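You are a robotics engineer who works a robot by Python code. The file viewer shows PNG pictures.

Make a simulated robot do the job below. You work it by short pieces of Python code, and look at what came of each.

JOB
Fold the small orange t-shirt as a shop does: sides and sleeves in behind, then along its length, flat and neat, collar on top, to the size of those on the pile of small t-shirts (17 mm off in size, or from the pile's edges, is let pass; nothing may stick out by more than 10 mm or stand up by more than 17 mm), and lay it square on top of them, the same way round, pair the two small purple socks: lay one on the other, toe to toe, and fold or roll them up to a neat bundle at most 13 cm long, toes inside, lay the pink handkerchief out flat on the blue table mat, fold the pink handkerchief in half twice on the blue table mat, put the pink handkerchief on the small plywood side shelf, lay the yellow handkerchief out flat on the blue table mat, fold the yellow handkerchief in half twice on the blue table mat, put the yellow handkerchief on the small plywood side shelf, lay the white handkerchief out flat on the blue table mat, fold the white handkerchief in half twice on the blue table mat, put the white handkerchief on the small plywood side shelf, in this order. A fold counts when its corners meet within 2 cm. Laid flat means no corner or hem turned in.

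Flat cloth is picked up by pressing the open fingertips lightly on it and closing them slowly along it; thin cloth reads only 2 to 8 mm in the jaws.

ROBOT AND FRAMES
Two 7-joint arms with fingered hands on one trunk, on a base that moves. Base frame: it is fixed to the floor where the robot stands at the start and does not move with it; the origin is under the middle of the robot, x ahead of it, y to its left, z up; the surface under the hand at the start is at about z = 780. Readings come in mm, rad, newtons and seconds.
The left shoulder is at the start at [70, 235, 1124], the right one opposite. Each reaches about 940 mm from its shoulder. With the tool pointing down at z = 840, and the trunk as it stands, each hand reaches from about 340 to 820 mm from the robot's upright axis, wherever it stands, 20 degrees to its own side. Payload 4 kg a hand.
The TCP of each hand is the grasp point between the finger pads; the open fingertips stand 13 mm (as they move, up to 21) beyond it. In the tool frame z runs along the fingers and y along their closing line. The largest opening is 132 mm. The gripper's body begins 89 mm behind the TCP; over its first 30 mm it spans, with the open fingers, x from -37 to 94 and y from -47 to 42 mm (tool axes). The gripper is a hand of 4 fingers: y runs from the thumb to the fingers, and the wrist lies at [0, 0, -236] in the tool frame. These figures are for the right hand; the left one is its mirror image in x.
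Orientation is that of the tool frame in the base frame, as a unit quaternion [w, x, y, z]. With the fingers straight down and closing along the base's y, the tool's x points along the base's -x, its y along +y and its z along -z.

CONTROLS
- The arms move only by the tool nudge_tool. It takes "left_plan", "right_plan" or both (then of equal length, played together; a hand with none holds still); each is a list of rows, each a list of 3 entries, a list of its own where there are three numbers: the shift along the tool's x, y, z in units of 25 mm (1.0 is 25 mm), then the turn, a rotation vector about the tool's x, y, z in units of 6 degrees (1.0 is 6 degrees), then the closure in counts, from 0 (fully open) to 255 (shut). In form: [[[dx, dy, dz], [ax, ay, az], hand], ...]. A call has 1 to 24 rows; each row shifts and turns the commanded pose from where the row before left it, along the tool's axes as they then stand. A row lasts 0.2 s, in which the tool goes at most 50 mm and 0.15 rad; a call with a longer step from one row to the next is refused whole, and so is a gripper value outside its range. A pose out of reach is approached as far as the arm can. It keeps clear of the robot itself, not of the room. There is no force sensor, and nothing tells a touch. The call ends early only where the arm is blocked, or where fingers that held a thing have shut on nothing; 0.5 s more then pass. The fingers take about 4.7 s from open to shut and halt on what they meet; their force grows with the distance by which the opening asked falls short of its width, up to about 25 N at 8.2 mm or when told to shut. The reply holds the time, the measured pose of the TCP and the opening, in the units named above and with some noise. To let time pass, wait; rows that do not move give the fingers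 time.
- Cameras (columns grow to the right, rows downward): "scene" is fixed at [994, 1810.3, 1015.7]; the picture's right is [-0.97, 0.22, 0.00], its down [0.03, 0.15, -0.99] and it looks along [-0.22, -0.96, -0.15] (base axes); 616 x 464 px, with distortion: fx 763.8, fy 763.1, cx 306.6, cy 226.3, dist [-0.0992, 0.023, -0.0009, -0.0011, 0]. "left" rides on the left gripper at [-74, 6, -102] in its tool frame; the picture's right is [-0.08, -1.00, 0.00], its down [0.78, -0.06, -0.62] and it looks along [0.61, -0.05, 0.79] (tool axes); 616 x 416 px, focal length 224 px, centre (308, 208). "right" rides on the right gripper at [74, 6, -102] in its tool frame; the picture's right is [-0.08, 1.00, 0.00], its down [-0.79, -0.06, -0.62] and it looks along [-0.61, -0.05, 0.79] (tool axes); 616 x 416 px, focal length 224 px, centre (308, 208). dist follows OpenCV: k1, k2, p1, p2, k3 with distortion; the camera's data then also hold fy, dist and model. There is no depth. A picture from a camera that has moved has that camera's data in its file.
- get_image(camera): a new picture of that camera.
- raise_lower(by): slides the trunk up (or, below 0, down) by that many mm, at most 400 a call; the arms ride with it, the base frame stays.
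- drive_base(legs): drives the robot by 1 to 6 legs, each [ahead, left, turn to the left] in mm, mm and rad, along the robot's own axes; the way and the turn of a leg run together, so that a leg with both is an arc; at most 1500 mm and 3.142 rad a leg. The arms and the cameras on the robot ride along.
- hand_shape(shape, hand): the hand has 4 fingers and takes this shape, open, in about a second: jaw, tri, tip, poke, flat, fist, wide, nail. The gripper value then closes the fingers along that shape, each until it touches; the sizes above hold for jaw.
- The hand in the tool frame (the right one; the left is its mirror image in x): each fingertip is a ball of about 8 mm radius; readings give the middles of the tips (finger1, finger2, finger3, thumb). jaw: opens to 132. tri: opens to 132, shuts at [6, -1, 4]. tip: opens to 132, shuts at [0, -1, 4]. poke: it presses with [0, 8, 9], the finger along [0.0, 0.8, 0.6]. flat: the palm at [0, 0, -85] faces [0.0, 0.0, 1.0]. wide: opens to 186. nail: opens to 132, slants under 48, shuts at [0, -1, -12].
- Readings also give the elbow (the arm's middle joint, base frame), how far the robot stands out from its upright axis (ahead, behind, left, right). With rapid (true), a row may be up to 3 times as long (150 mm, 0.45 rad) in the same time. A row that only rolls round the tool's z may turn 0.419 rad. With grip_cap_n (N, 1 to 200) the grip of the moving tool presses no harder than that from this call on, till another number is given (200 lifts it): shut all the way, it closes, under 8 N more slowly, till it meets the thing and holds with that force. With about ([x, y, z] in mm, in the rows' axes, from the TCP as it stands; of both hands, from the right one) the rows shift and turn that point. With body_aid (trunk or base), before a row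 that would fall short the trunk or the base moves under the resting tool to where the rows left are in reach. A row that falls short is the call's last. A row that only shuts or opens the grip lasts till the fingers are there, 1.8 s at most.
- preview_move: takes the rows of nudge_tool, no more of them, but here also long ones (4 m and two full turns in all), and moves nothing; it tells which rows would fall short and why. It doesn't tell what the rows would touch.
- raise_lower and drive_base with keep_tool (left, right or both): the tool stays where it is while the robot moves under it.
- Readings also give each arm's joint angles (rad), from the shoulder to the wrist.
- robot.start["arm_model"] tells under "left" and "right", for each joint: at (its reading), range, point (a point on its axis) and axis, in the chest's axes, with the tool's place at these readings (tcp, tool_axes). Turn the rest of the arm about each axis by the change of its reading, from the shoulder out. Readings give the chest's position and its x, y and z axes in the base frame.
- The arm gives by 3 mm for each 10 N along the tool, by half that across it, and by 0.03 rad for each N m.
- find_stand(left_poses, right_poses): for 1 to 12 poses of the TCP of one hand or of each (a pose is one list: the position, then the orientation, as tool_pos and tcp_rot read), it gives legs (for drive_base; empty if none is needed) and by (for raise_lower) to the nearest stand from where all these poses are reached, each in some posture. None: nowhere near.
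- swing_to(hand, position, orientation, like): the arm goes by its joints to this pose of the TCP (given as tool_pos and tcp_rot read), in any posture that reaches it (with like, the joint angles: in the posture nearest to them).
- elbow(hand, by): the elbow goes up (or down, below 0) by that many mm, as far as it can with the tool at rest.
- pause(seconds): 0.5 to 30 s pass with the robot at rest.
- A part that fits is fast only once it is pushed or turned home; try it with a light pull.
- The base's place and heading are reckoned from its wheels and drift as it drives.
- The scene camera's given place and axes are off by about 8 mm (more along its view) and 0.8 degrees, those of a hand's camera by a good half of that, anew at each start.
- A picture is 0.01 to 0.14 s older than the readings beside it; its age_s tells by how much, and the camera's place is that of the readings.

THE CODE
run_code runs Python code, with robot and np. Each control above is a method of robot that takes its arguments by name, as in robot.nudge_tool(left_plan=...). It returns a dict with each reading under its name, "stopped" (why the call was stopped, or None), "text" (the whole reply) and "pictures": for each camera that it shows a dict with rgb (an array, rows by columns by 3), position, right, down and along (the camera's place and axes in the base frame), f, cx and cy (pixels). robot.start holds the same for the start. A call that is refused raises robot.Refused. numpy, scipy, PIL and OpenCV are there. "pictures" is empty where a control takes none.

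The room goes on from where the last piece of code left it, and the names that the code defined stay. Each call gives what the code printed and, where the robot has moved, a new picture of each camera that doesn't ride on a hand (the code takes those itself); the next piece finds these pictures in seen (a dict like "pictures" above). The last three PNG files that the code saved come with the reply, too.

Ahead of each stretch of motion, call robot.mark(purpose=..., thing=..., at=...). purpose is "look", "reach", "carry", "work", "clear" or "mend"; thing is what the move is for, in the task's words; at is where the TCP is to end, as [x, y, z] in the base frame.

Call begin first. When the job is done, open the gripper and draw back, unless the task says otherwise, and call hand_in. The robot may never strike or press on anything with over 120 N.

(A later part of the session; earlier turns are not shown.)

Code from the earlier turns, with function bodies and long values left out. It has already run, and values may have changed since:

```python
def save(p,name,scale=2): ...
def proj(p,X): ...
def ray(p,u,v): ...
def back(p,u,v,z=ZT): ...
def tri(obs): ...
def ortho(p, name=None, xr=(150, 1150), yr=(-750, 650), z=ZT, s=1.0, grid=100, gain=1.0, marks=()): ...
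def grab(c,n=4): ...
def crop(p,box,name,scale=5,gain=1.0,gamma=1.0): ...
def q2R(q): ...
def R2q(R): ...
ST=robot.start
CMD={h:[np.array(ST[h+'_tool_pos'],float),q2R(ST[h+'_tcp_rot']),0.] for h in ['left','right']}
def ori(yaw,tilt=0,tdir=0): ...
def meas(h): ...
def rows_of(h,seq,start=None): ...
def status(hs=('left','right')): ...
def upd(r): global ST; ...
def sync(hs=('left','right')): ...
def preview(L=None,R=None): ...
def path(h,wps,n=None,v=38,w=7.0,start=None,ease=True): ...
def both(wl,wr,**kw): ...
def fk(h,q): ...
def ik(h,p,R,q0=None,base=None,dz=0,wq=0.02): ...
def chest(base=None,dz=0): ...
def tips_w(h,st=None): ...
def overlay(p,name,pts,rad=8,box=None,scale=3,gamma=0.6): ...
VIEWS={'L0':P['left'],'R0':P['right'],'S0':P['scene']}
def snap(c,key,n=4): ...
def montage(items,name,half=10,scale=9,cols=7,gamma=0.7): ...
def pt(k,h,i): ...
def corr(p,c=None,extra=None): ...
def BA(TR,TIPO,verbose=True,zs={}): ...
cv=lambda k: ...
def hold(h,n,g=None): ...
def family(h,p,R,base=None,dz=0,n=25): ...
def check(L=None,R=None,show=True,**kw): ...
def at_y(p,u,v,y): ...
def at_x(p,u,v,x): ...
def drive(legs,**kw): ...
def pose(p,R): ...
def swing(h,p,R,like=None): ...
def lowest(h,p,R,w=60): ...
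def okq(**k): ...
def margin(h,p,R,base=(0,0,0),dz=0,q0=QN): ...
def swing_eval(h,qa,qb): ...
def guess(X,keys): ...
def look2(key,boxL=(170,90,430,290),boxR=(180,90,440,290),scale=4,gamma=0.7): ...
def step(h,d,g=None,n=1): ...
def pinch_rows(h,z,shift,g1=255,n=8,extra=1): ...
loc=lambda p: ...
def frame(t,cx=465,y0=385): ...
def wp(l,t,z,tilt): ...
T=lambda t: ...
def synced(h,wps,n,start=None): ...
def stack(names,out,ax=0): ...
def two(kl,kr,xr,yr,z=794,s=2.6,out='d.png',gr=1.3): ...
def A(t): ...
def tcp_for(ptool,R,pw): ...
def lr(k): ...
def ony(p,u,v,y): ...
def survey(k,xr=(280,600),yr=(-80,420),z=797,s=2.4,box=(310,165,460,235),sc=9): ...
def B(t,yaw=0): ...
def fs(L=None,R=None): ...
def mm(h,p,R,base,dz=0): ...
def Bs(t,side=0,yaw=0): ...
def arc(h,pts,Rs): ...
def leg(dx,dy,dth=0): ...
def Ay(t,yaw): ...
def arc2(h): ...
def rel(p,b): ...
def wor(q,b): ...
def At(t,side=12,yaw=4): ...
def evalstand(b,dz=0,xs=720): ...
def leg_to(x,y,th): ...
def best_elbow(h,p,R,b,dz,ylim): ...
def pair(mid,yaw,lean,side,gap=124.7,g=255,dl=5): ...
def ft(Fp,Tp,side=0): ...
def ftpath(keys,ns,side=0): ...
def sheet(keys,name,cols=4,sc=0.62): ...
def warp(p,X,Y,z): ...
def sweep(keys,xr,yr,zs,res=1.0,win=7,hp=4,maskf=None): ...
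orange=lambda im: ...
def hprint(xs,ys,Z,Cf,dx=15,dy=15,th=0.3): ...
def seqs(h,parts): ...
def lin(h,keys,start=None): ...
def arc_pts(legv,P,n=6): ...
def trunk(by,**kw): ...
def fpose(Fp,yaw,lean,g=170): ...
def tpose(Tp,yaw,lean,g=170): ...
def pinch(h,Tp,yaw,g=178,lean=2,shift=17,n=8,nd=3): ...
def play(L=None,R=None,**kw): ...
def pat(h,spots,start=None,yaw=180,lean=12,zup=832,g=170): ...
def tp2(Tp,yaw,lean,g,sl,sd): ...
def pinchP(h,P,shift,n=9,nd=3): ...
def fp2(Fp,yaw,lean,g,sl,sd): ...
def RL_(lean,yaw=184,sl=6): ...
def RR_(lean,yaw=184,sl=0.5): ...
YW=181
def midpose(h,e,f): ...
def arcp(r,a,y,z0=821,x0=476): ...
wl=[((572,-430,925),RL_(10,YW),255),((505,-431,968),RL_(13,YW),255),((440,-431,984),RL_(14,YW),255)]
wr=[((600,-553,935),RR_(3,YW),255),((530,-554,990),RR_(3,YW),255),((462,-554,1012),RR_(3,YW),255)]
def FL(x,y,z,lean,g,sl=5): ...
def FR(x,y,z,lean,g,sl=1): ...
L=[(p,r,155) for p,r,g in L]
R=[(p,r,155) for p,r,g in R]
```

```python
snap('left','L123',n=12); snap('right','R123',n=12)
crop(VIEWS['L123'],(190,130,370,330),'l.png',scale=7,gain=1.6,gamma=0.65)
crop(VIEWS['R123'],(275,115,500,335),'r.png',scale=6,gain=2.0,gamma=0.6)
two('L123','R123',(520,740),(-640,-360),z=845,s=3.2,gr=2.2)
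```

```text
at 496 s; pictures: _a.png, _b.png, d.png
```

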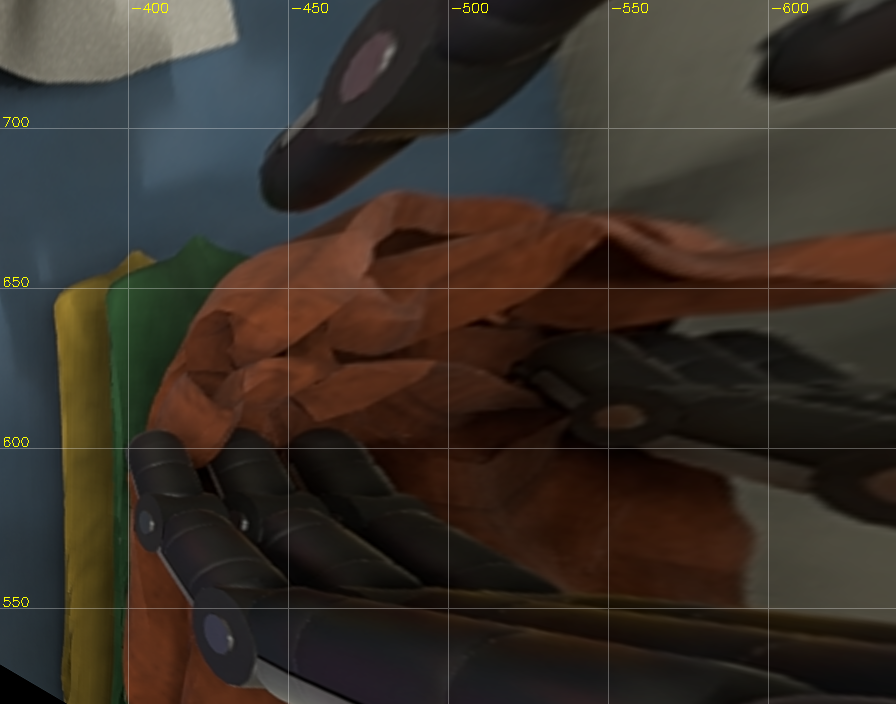

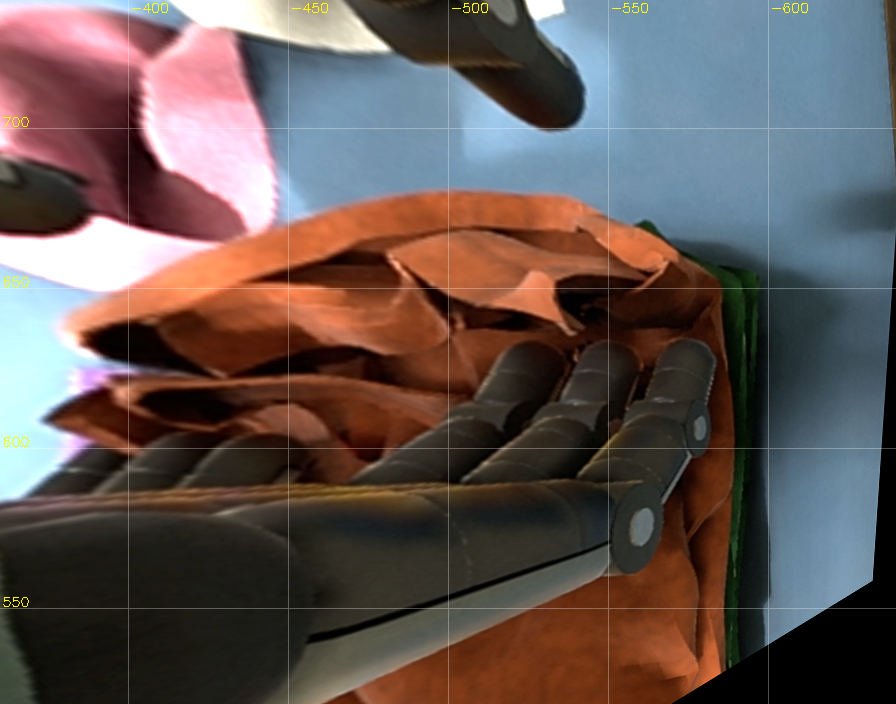

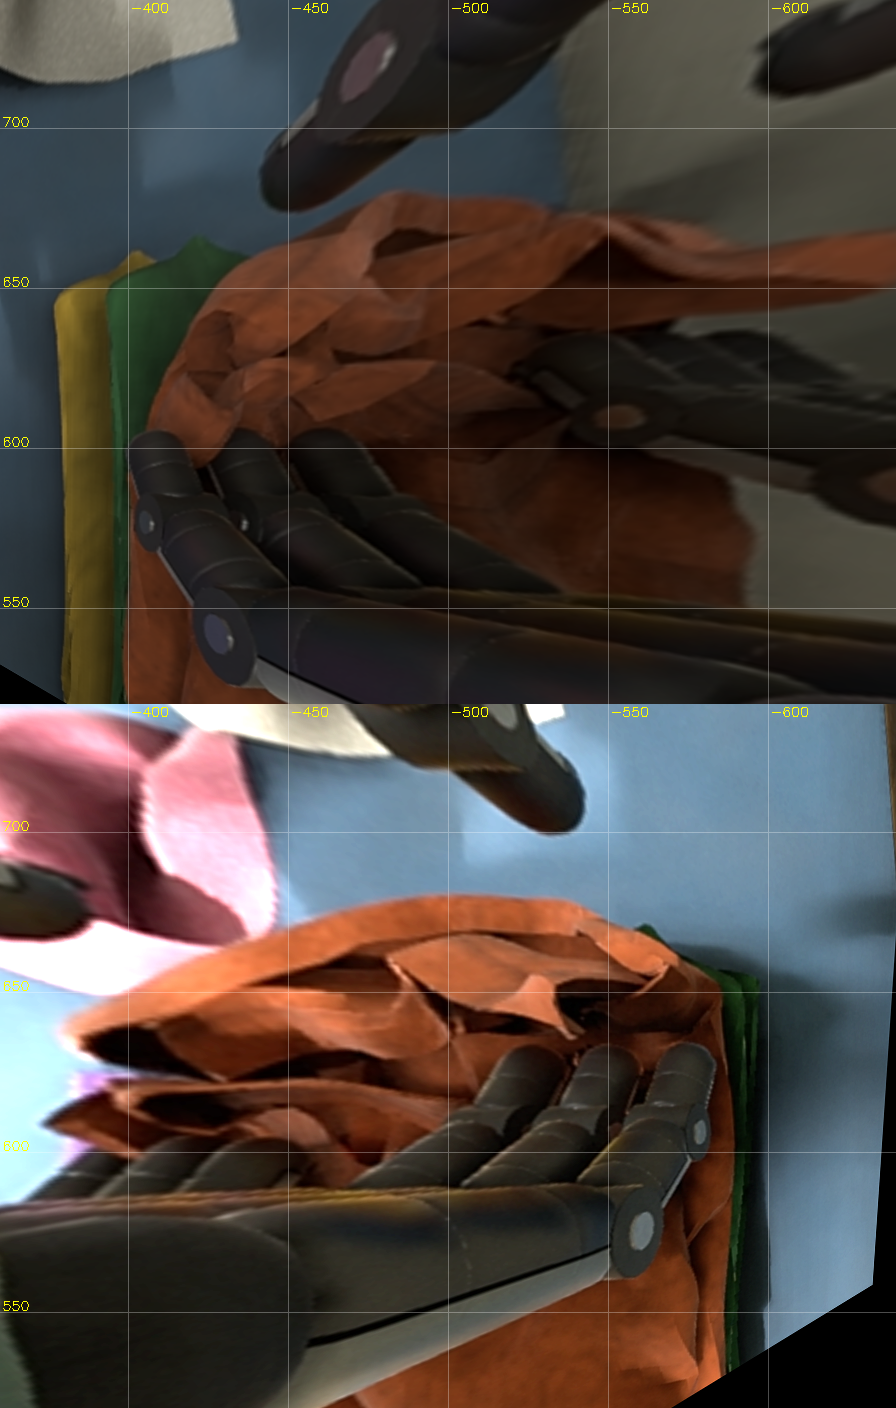

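```python
robot.mark(purpose='work',thing='small orange t-shirt',at=[690,-492,900])
L=lin('left',[FL(625,-429,850,22,155)+(3,),FL(665,-428,846,24,155)+(4,),FL(678,-428,848,24,155)+(1,),FL(678,-426,885,22,155)+(2,),FL(640,-420,935,10,155)+(3,)])
R=lin('right',[FR(642,-555,849,22,155)+(3,),FR(675,-555,846,24,155)+(4,),FR(686,-555,848,24,155)+(1,),FR(686,-554,885,22,155)+(2,),FR(645,-550,935,10,155)+(3,)])
play(L=L,R=R)
snap('left','L124',n=10); snap('right','R124',n=10); two('L124','R124',(430,730),(-640,-360),z=845,s=2.8,gr=1.9)
snap('scene','S124',n=12); crop(VIEWS['S124'],(200,130,320,200),'s.png',scale=9,gamma=0.6)
```

```text
left pos [ 672.9 -417.3  946.2] err [0.1 1.2 0.4] rot err deg [ 0.4  0.1 -0. ] w 52.5 g 155.0 
   q [1.765, -0.278, -2.065, 0.745, -1.213, 0.347, -0.044] elbow [484.0, -124.0, 1298.1] 
   tips [[-22.7, 33.8, 5.6], [-0.4, 34.6, 5.2], [23.1, 33.5, 5.2], [0.2, -36.1, 2.8]]
right pos [ 677.7 -549.2  947.2] err [-0.1  0.4  1.3] rot err deg [0.1 0.2 0.3] w 52.1 g 155.0 
   q [1.772, 0.314, -2.039, 0.923, -1.162, 0.368, -1.325] elbow [322.1, -522.9, 1303.1] 
   tips [[22.5, 33.2, 5.0], [0.0, 34.3, 5.2], [-22.7, 34.2, 4.6], [0.2, -35.6, 3.0]]
t 499.6 base [77.0, -68.7, -0.412] chest [94.2, -79.9, 1250.4] stopped None
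at 500 s; pictures: scene, _b.png, d.png, s.png
```

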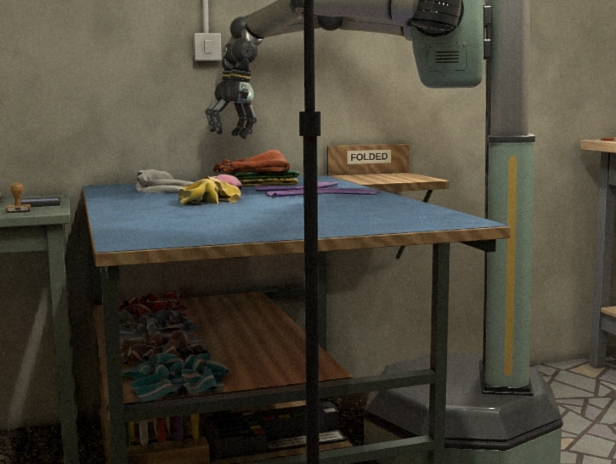

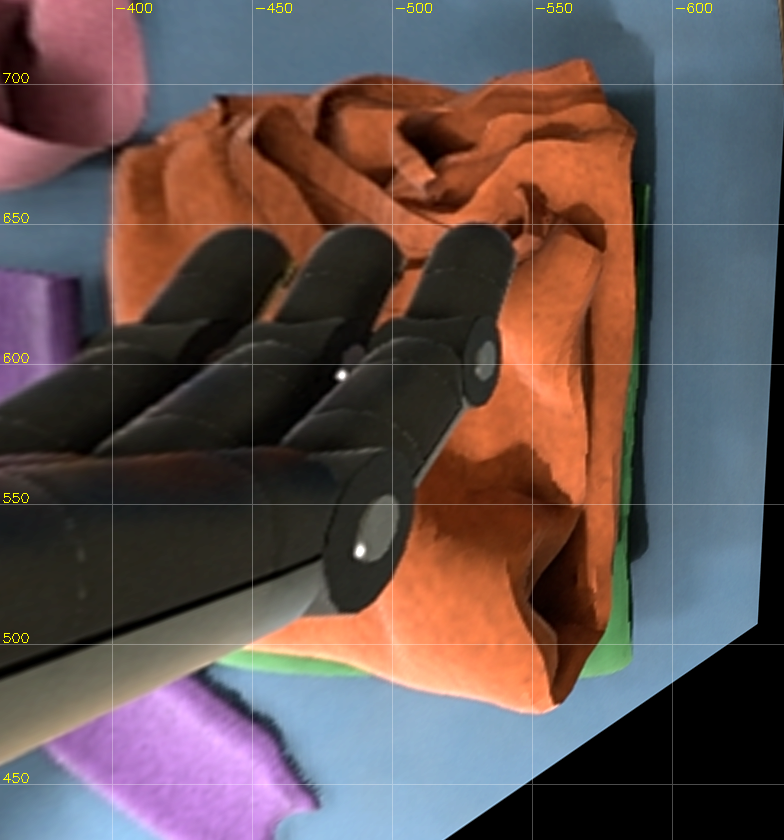

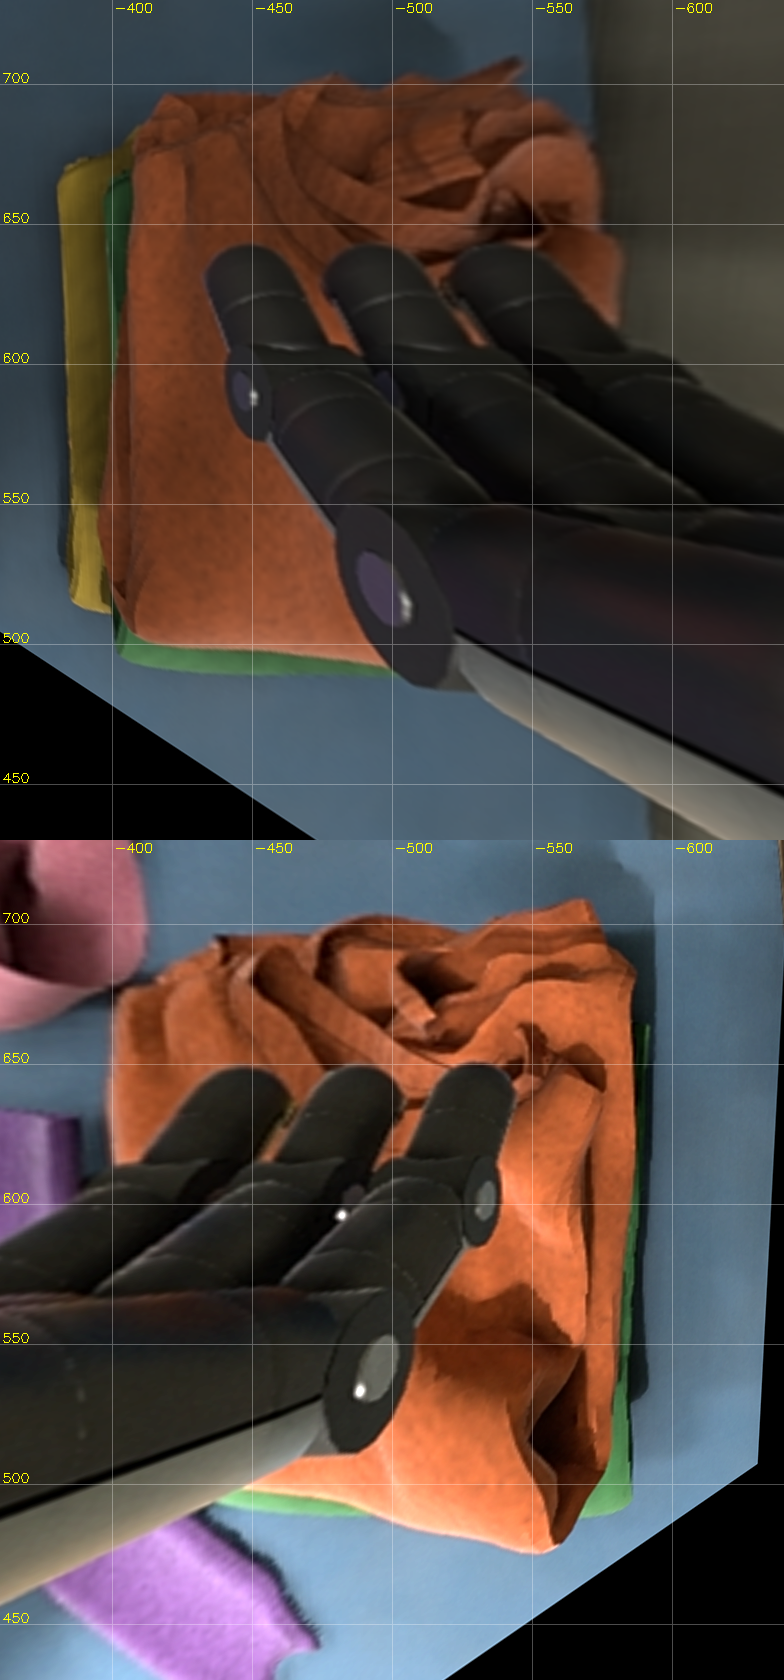

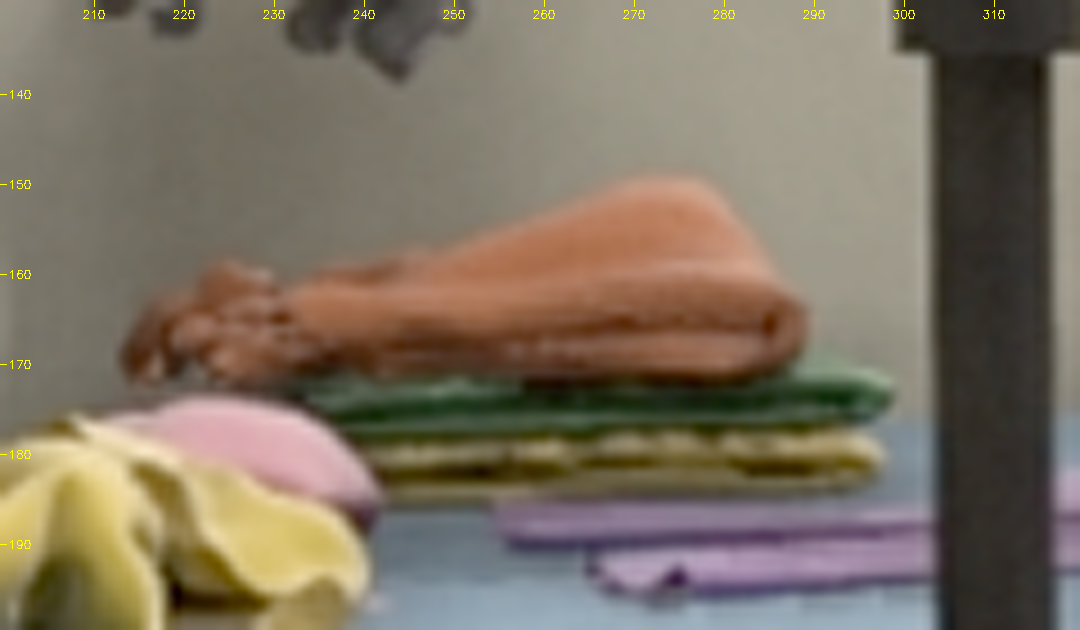

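```python
crop(VIEWS['L124'],(40,120,360,300),'l.png',scale=4.5,gain=1.7,gamma=0.7)
crop(VIEWS['R124'],(260,90,590,290),'r.png',scale=4.5,gain=2.2,gamma=0.7)
```

```text
at 500 s; pictures: l.png, r.png
```

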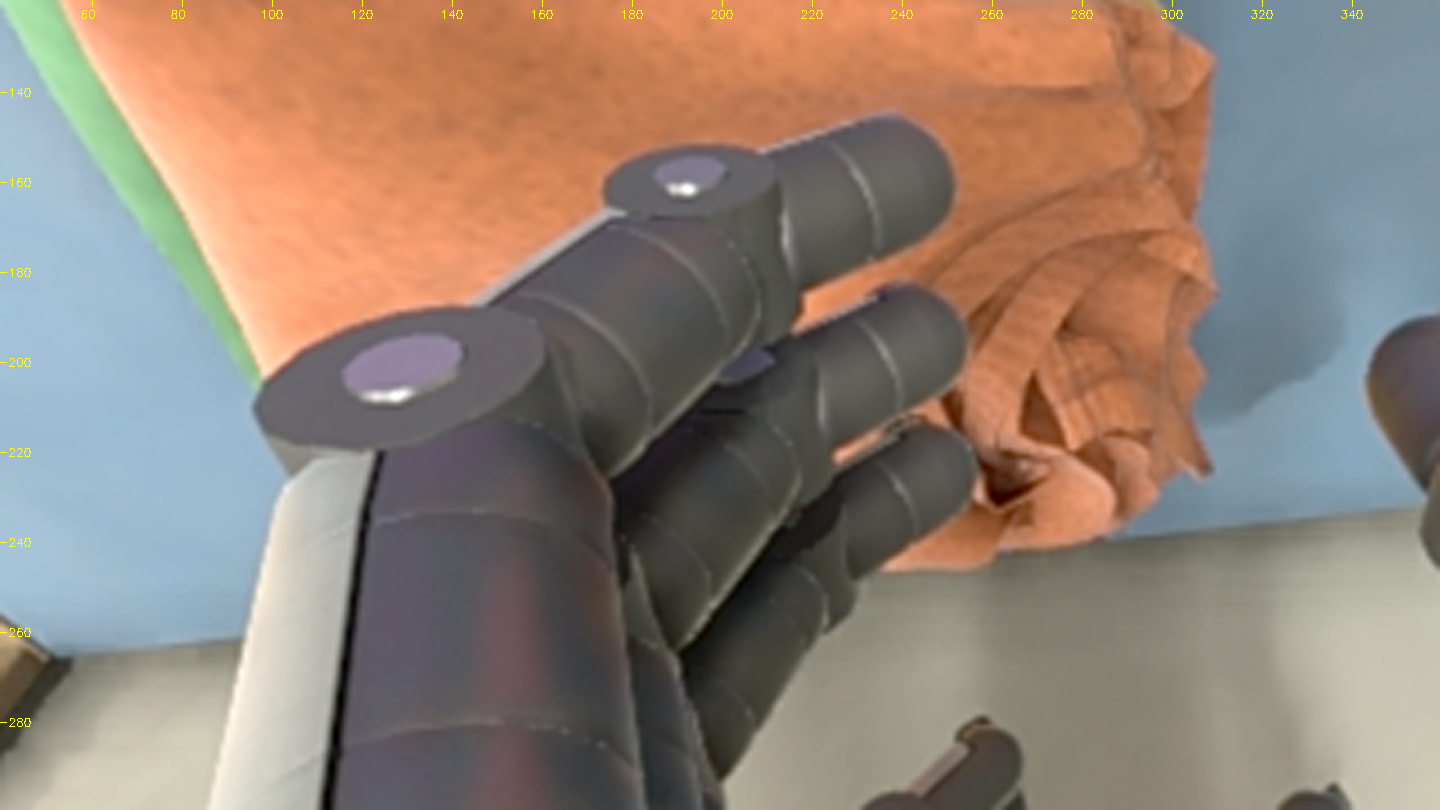

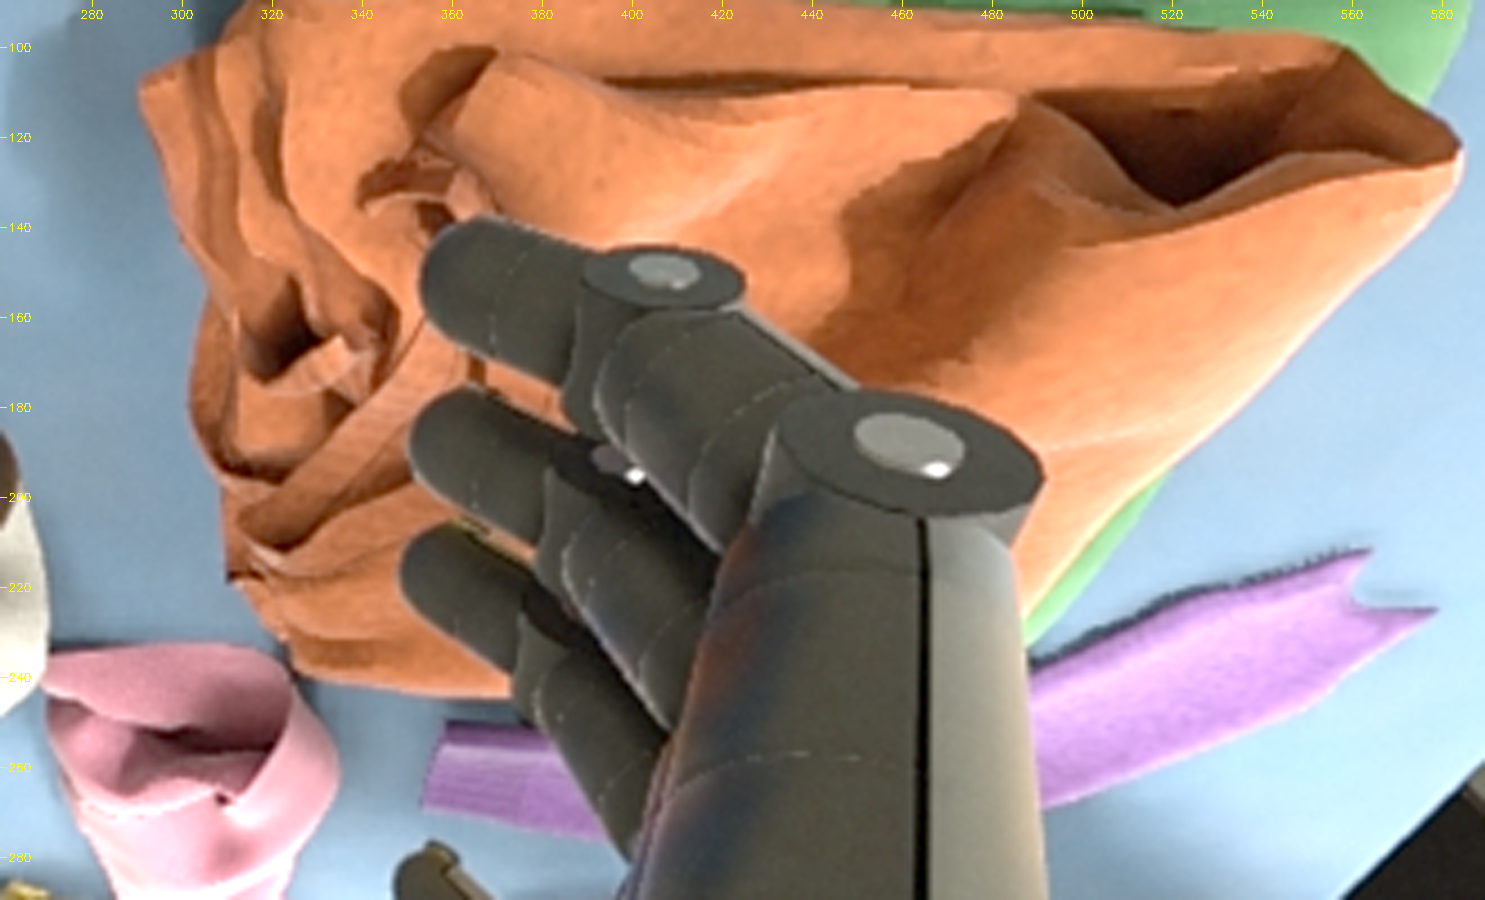

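```python
robot.mark(purpose='look',thing='small orange t-shirt',at=[585,-520,990])
L,R=both([((560,-385,1000),RL_(0,YW,6),20)],[((590,-515,985),RR_(0,YW,0),20)],n=9)
play(L=L,R=R)
snap('left','L125',n=10); snap('right','R125',n=10); two('L125','R125',(430,730),(-640,-360),z=848,s=2.8,gr=1.9)
crop(VIEWS['R125'],(190,70,450,270),'r.png',scale=5.5,gain=2.0,gamma=0.7)
```

```text
left pos [ 559.1 -384.3 1000.5] err [-0.9  0.7  0.5] rot err deg [ 0.2  0.2 -0. ] w 122.8 g 20 
   q [1.916, -0.051, -1.871, 1.319, -1.236, 0.377, 0.264] elbow [518.0, -58.1, 1357.9] 
   tips [[-22.6, 68.9, 6.2], [-0.1, 68.4, 5.9], [23.2, 69.1, 4.1], [0.1, -71.6, 4.3]]
right pos [ 590.4 -514.9  986.1] err [0.4 0.1 1.1] rot err deg [ 0. -0. -0.] w 122.8 g 20 
   q [1.946, 0.4, -2.096, 1.295, -1.297, 0.421, -1.134] elbow [291.0, -542.1, 1356.1] 
   tips [[22.4, 69.3, 6.0], [0.1, 69.3, 5.8], [-23.3, 69.2, 5.9], [-0.1, -70.8, 3.4]]
t 502.6 base [77.0, -68.7, -0.412] chest [93.9, -79.5, 1250.4] stopped None
at 503 s; pictures: scene, _b.png, d.png, r.png
```

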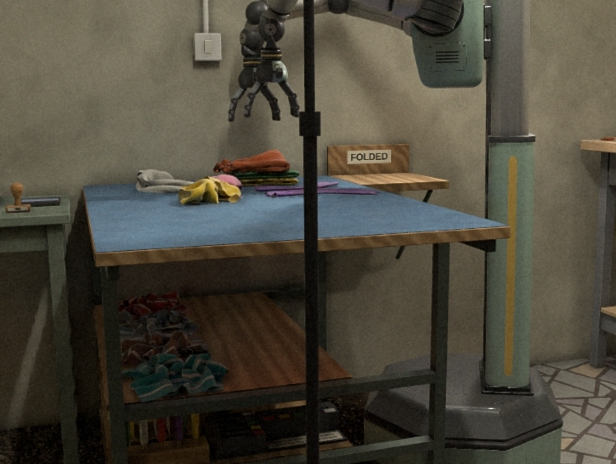

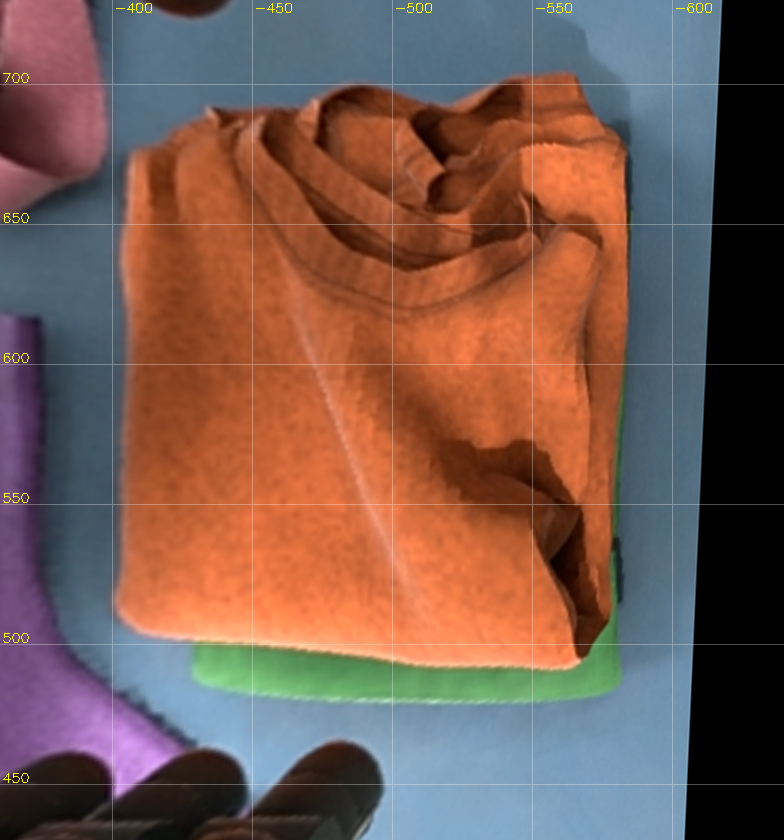

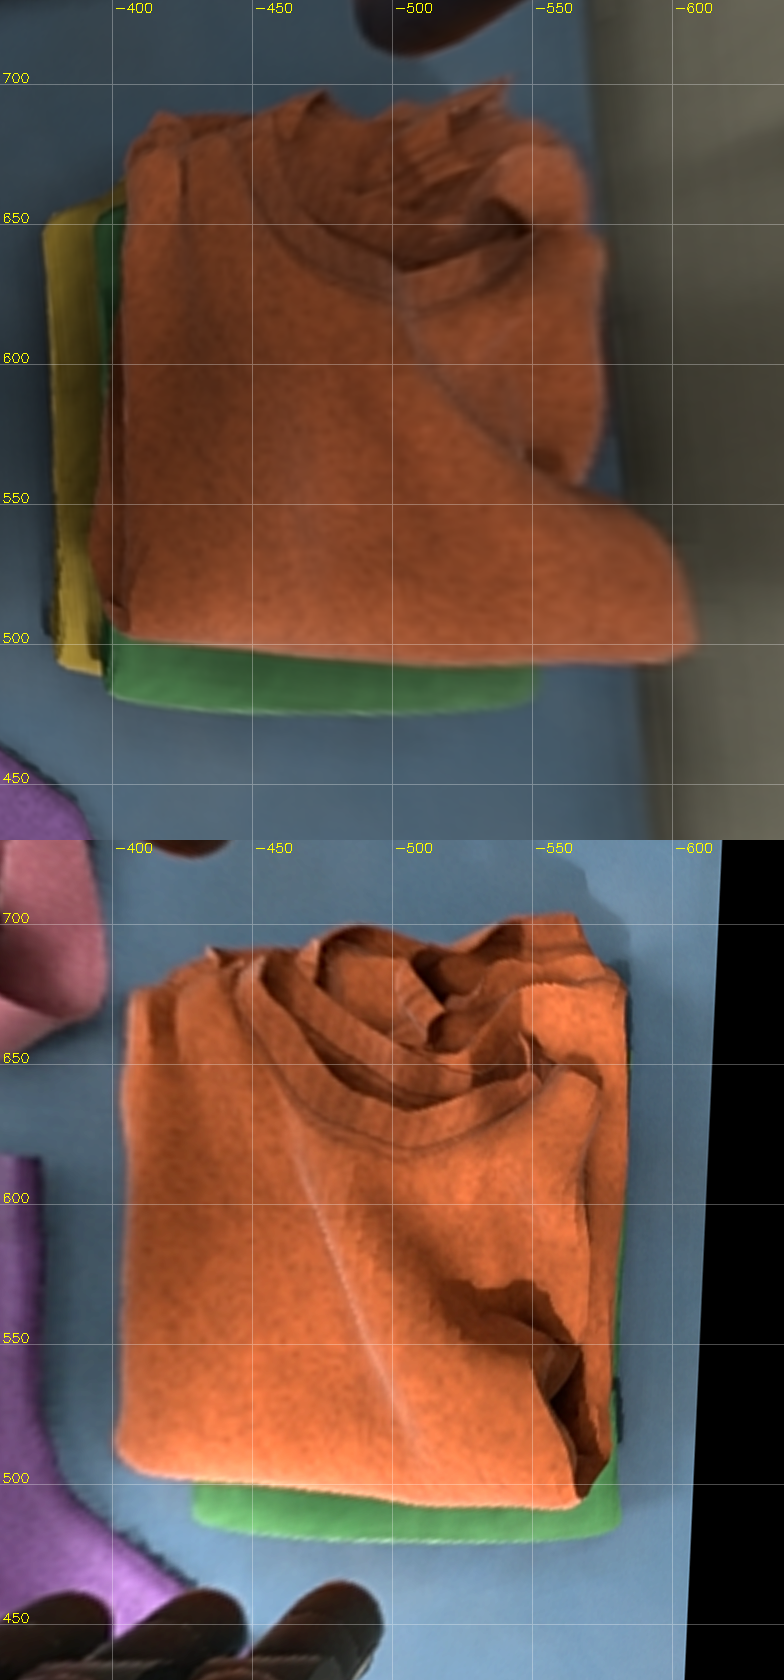

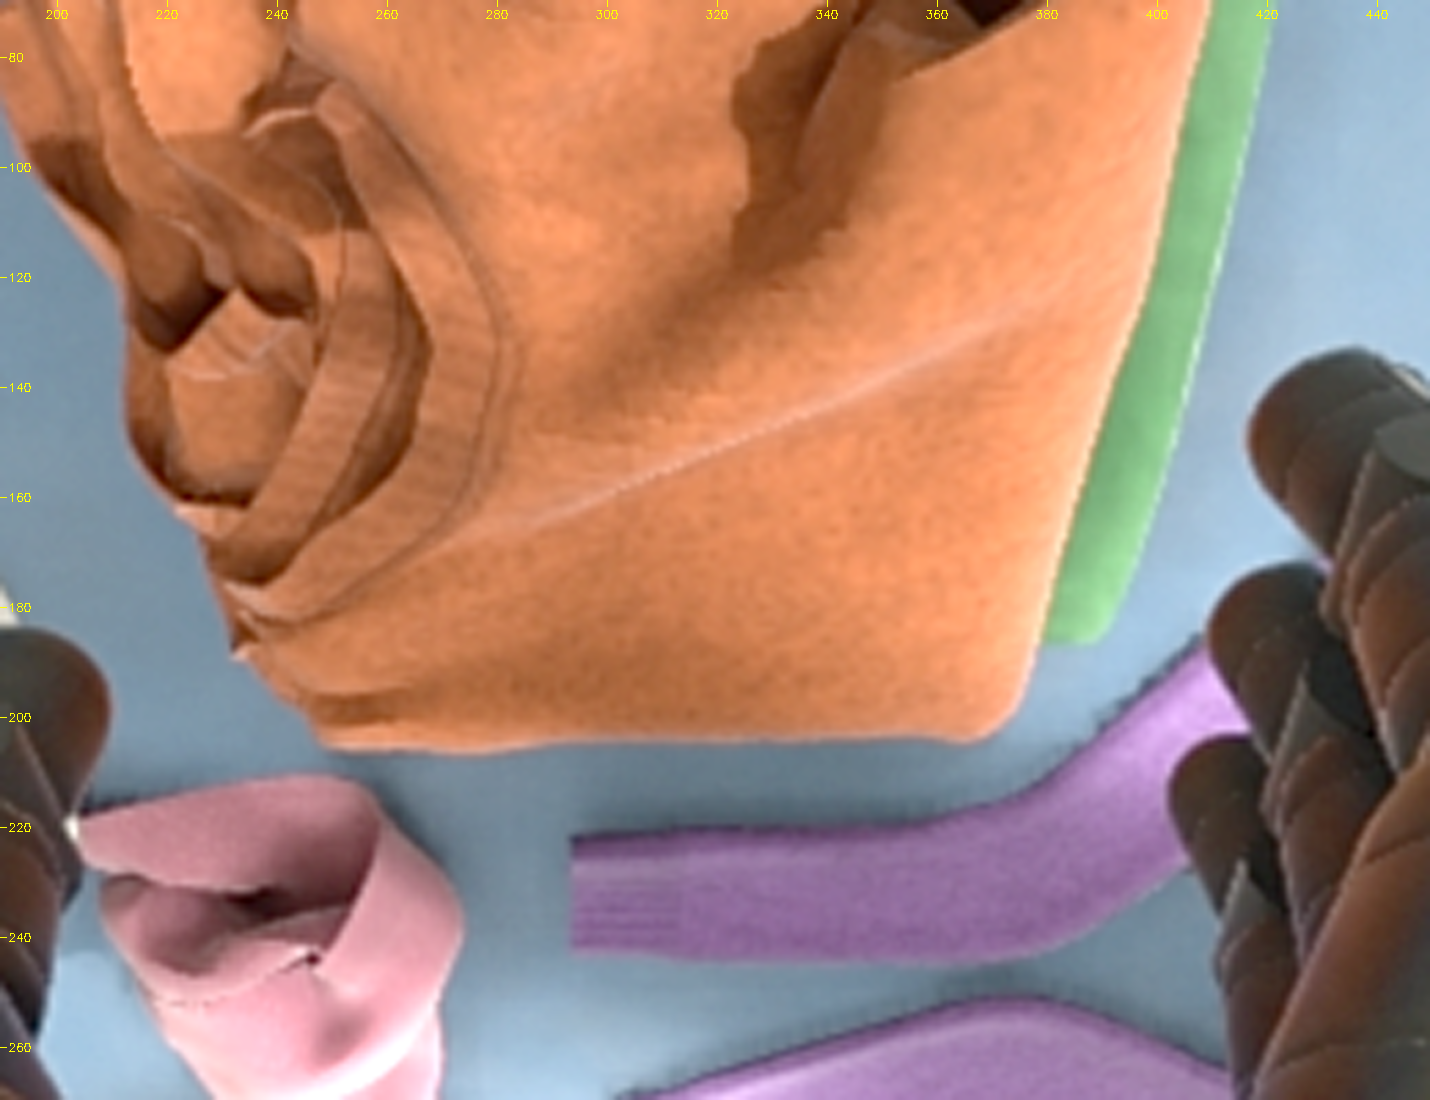

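```python
b=tuple(ST['robot x, y, heading'])
for P in [FR(476,-553,831,18,180,0),FR(503,-553,831,12,255,0),FR(455,-553,835,0,255,0),FR(445,-553,840,-8,170,0)]:
    print(np.round(P[0]),best_elbow('right',P[0],P[1],b,0,-600),best_elbow('right',P[0],P[1],b,0,-700))
for P in [FL(486,-429,831,18,180,5),FL(510,-429,831,12,255,5),FL(455,-429,835,0,255,5)]:
    print(np.round(P[0]),mm('left',P[0],P[1],b))
ks=['L125','R125']
pl=cv('L125'); pr=cv('R125'); ps=cv('S124')
def onp(p,x,y,z): return proj(p,np.array([x,y,z],float))
def tri_o(a,b_,z=848): return tri([(pl,)+tuple(onp(pl,a[0],a[1],z)),(pr,)+tuple(onp(pr,b_[0],b_[1],z))])
print('left neck',tri_o((688,-456),(688,-453)))
print('neckline',tri_o((633,-503),(634,-505)))
print('hem corner',tri_o((702,-543),(703,-565)))
print('dome corner',tri_o((497,-608),(493,-566)))
print('r shoulder',tri_o((643,-576),(644,-572)))
print('l shoulder',tri_o((672,-405),(676,-407)))
```

```text
[ 501. -553.  844.] (-0.14, array([ 221., -615., 1335.])) (0.35, array([ 174., -647., 1278.]))
[ 510. -553.  838.] (-0.03, array([ 242., -603., 1334.])) (0.35, array([ 210., -631., 1281.]))
[ 463. -553.  840.] (0.05, array([ 245., -600., 1333.])) (0.35, array([ 223., -624., 1288.]))
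[ 476. -552.  841.] (0.32, array([ 270., -593., 1287.])) (0.32, array([ 270., -593., 1287.]))
[ 511. -427.  844.] 0.05
[ 517. -428.  838.] 0.1
[ 463. -428.  840.] 0.12
left neck (array([ 686.8, -454.4,  850.5]), [array([0.1, 0. ]), array([ 0.1, -0. ])])
neckline (array([ 633.9, -504.5,  846.3]), [array([0.3, 0. ]), array([ 0.3, -0.1])])
hem corner (array([ 713.1, -562.9,  827.9]), [array([-0.3, -0.1]), array([-0.5,  0.1])])
dome corner (array([ 504.6, -569. ,  878.8]), [array([ 0., -0.]), array([ 0.1, -0. ])])
r shoulder (array([ 642.5, -572.3,  851.4]), [array([0.4, 0.1]), array([ 0.7, -0.1])])
l shoulder (array([ 674.9, -406.1,  845.9]), [array([1.6, 0.3]), array([ 1.2, -0.4])])
at 503 s; pictures: none, as the robot has not moved
```

```python
for sl in (0,-5,-8):
  for P in [FR(476,-555,835,9,180,sl),FR(503,-555,835,5,255,sl),FR(452,-555,838,-8,255,sl)]:
    print(sl,np.round(P[0]),best_elbow('right',P[0],P[1],b,0,-610),best_elbow('right',P[0],P[1],b,0,-700))
for sl in (6,11,14):
  print([mm('left',P[0],P[1],b) for P in [FL(486,-431,835,9,180,sl),FL(510,-431,835,5,255,sl),FL(455,-431,838,-8,255,sl)]])
```

```text
0 [ 503. -555.  844.] (0.1, array([ 233., -610., 1325.])) (0.35, array([ 215., -628., 1287.]))
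0 [ 511. -555.  841.] (0.28, array([ 244., -610., 1296.])) (0.35, array([ 239., -614., 1286.]))
0 [ 461. -555.  842.] (0.31, array([ 258., -602., 1289.])) (0.31, array([ 258., -602., 1289.]))
-5 [ 503. -554.  844.] (0.18, array([ 237., -610., 1316.])) (0.35, array([ 225., -622., 1289.]))
-5 [ 511. -554.  841.] (0.35, array([ 248., -608., 1288.])) (0.35, array([ 248., -608., 1288.]))
-5 [ 461. -555.  842.] (0.3, array([ 267., -594., 1293.])) (0.3, array([ 267., -594., 1293.]))
-8 [ 503. -553.  844.] (0.24, array([ 240., -610., 1308.])) (0.35, array([ 232., -618., 1290.]))
-8 [ 511. -554.  841.] (0.35, array([ 255., -604., 1289.])) (0.35, array([ 255., -604., 1289.]))
-8 [ 461. -554.  842.] (0.28, array([ 273., -589., 1295.])) (0.28, array([ 273., -589., 1295.]))
[0.13, 0.14, 0.16]
[0.23, 0.25, 0.27]
[0.28, 0.31, 0.32]
at 503 s; pictures: none, as the robot has not moved
```

```python
robot.mark(purpose='mend',thing='small orange t-shirt',at=[470,-493,845])
L,R=both([FL(484,-431,900,10,180,11),FL(484,-431,834,10,180,11)],[FR(474,-553,905,9,175,-5),FR(475,-555,835,9,175,-5)],n=8)
play(L=L,R=R)
L=lin('left',[FL(507,-431,833,8,255,11)+(8,)]); R=lin('right',[FR(500,-555,834,6,255,-5)+(8,)])
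L+=[L[-1]]; R+=[R[-1]]
play(L=L,R=R)
L=lin('left',[FL(462,-431,838,-4,255,11)+(5,)]); R=lin('right',[FR(455,-555,839,-4,255,-5)+(5,)])
play(L=L,R=R)
snap('left','L126',n=10); snap('right','R126',n=10); two('L126','R126',(400,730),(-640,-360),z=842,s=2.6,gr=1.9)
snap('scene','S126',n=12); crop(VIEWS['S126'],(200,130,330,200),'s.png',scale=9,gamma=0.6)
```

```text
left pos [ 509.5 -428.4  844.8] err [-0.9  0.3  1.2] rot err deg [ 0.2  0.2 -0.1] w 40.9 g 180 
   q [1.665, -0.223, -2.023, 1.333, -1.033, -0.051, 0.459] elbow [499.1, -111.9, 1267.0] 
   tips [[-22.7, 24.0, 4.2], [0.2, 23.9, 4.7], [23.1, 24.1, 3.9], [-0.2, -31.0, 2.5]]
right pos [ 502.7 -554.   845.1] err [-0.1 -0.3  0.7] rot err deg [ 0.   0.1 -0.1] w 42.0 g 175 
   q [1.761, 0.75, -2.145, 1.731, -1.014, -0.098, -1.051] elbow [208.0, -623.1, 1283.1] 
   tips [[22.9, 26.3, 5.0], [-0.8, 27.4, 4.7], [-23.0, 27.1, 4.7], [0.3, -31.9, 2.5]]
t 504.7 base [77.0, -68.7, -0.412] chest [92.6, -79.1, 1250.2] stopped None
left pos [ 511.9 -429.7  842.4] err [-2.6  0.   3.4] rot err deg [-0.  -0.1 -0.1] w 10.8 g 255.0 
   q [1.655, -0.211, -2.021, 1.312, -1.014, -0.026, 0.426] elbow [501.8, -109.2, 1263.0] 
   tips [[-22.4, 6.4, 3.1], [0.3, 15.6, 6.5], [22.8, 6.8, 2.5], [-0.1, -6.4, -1.2]]
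right pos [ 506.9 -554.   843.5] err [-0.8  0.4  3.7] rot err deg [ 0.2 -0.3  0.2] w 4.2 g 255.0 
   q [1.752, 0.702, -2.142, 1.665, -1.047, -0.042, -1.061] elbow [222.9, -614.1, 1283.0] 
   tips [[23.8, 4.2, 5.8], [0.3, 7.0, 6.2], [-23.2, 5.4, 6.6], [-0.1, -17.5, 2.8]]
t 507.6 base [76.9, -68.6, -0.412] chest [91.2, -78.7, 1250.1] stopped None
left pos [ 470.5 -429.7  844.4] err [-0.1  0.3  2.1] rot err deg [-0.1 -0.2 -0. ] w 9.8 g 255.0 
   q [1.616, -0.162, -1.951, 1.319, -0.997, 0.117, 0.375] elbow [512.0, -96.9, 1253.0] 
   tips [[-23.4, 5.2, 2.0], [-0.5, 17.1, 5.8], [23.1, 5.9, 2.2], [-0.1, -6.4, -1.2]]
right pos [ 465.5 -553.8  846. ] err [1.9 0.7 2.6] rot err deg [ 0.  -0.9  0.3] w 2.1 g 255.0 
   q [1.768, 0.675, -2.155, 1.667, -1.183, 0.052, -1.035] elbow [230.1, -610.0, 1287.9] 
   tips [[23.0, -7.6, -0.3], [0.1, 9.5, 6.6], [-23.5, 0.6, 3.9], [-0.3, -14.0, 1.8]]
t 509.7 base [76.9, -68.7, -0.412] chest [93.2, -79.2, 1249.7] stopped None
at 510 s; pictures: scene, _b.png, d.png, s.png
```

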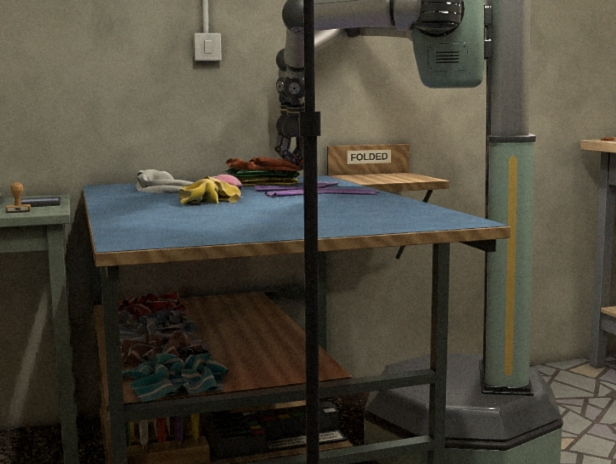

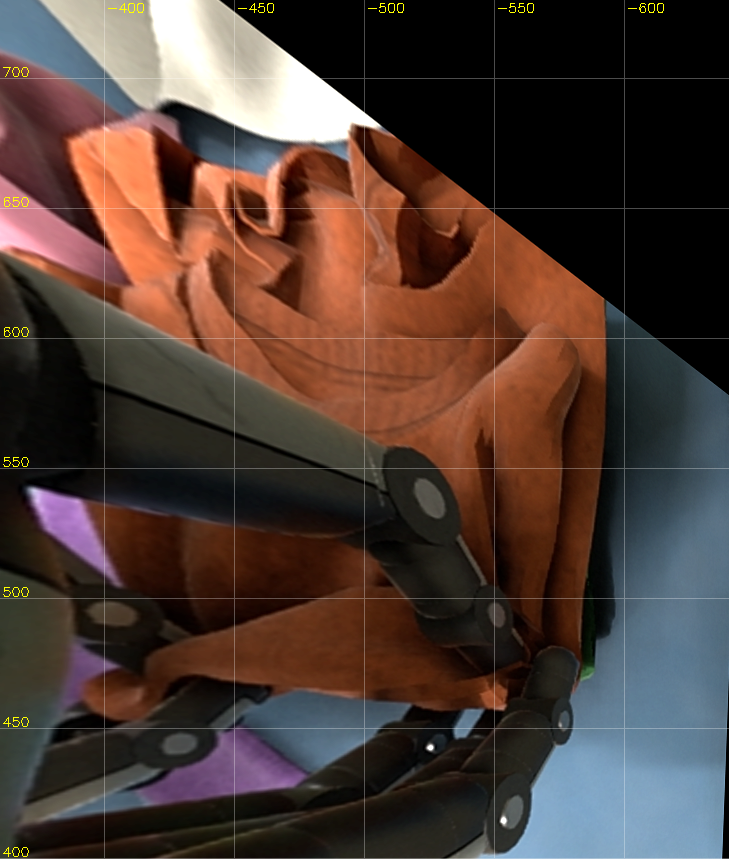

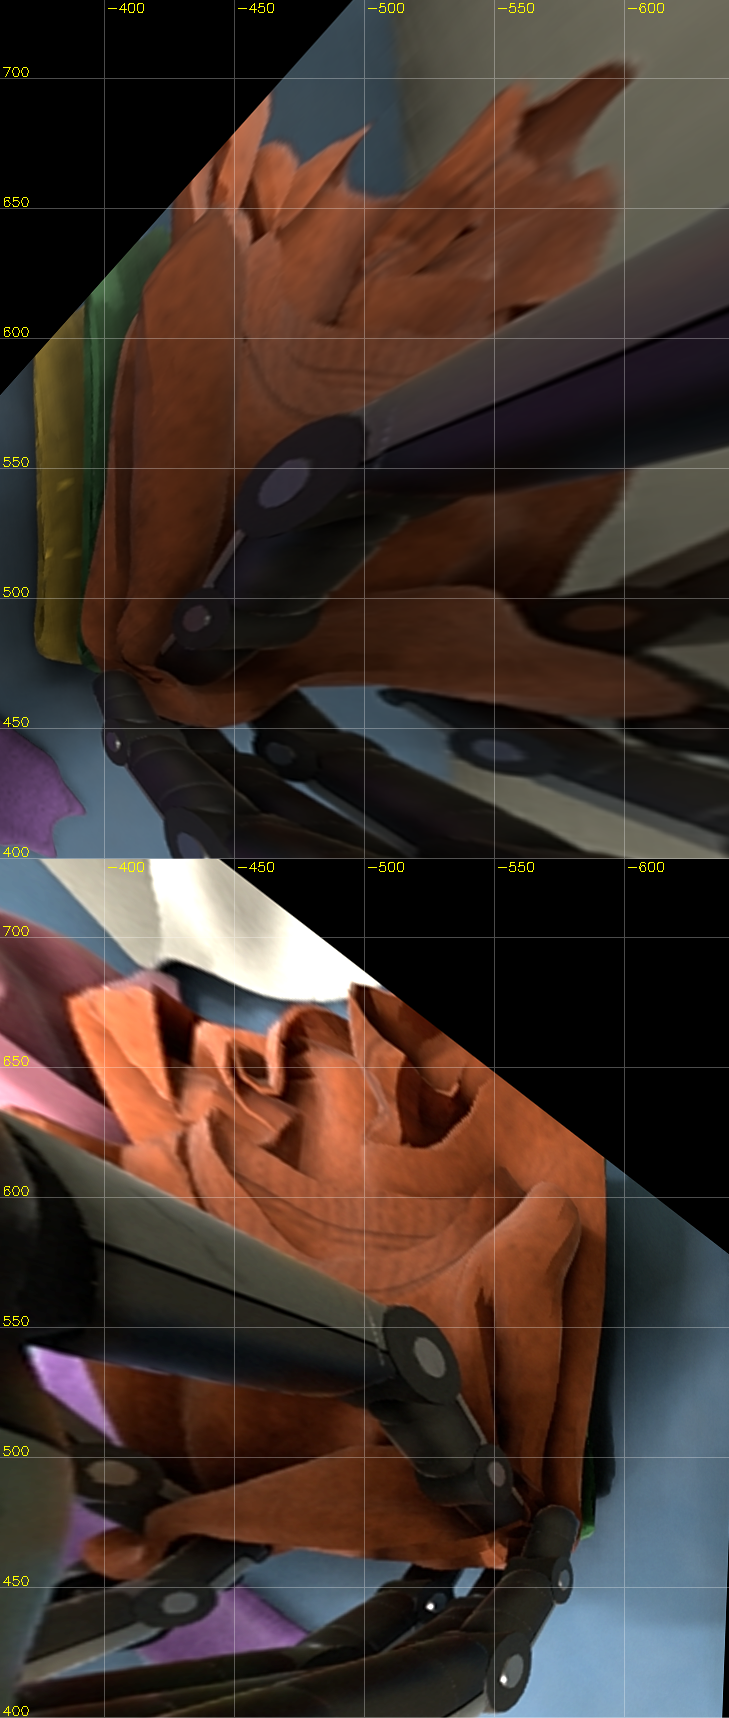

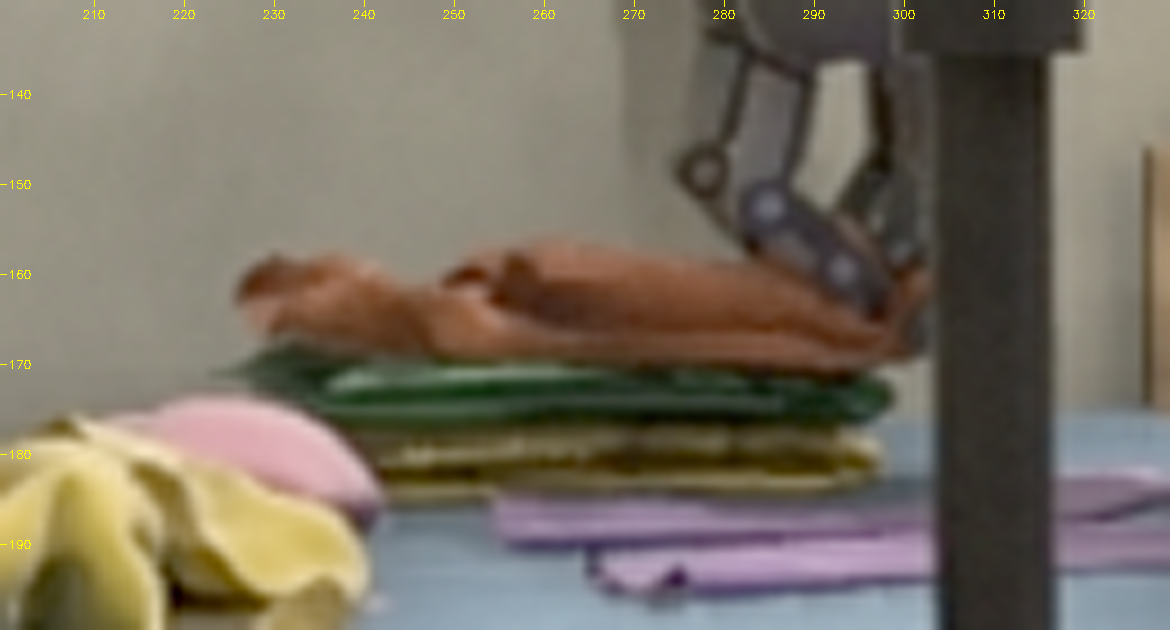

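```python
robot.mark(purpose='clear',thing='small orange t-shirt',at=[585,-490,950])
L=[(CMD['left'][0],CMD['left'][1],170)]; R=[(CMD['right'][0],CMD['right'][1],170)]
play(L=L,R=R,quiet=True)
pL,RLc,_=CMD['left']; pR,RRc,_=CMD['right']
L,R=both([(pL+[-8,0,35],RLc,60),((560,-405,950),RL_(0,YW,8),60)],[(pR+[-6,0,35],RRc,60),((575,-535,950),RR_(0,YW,-1),60)],n=9)
play(L=L,R=R)
snap('left','L127',n=10); snap('right','R127',n=10); two('L127','R127',(410,730),(-640,-360),z=845,s=2.7,gr=1.9)
snap('scene','S127',n=12); crop(VIEWS['S127'],(200,130,330,200),'s.png',scale=9,gamma=0.6)
```

```text
left pos [ 559.7 -404.3  950.6] err [-0.3  0.7  0.6] rot err deg [-0.3  0.2 -0.2] w 99.0 g 60 
   q [1.829, -0.08, -1.92, 1.279, -1.134, 0.305, 0.267] elbow [520.0, -69.9, 1327.0] 
   tips [[-23.0, 57.7, 4.6], [-0.2, 57.8, 5.8], [23.3, 57.7, 5.4], [0.5, -60.7, 4.1]]
right pos [ 575.4 -534.6  950.5] err [0.4 0.4 0.5] rot err deg [-0.2 -0.1  0.1] w 100.1 g 60 
   q [1.88, 0.464, -2.075, 1.337, -1.281, 0.319, -1.15] elbow [280.9, -560.0, 1333.2] 
   tips [[22.9, 58.3, 6.0], [0.7, 58.6, 5.0], [-22.9, 58.5, 5.8], [-0.1, -60.1, 2.9]]
t 513.6 base [76.9, -68.7, -0.412] chest [94.1, -79.8, 1251.0] stopped None
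at 514 s; pictures: scene, _b.png, d.png, s.png
```

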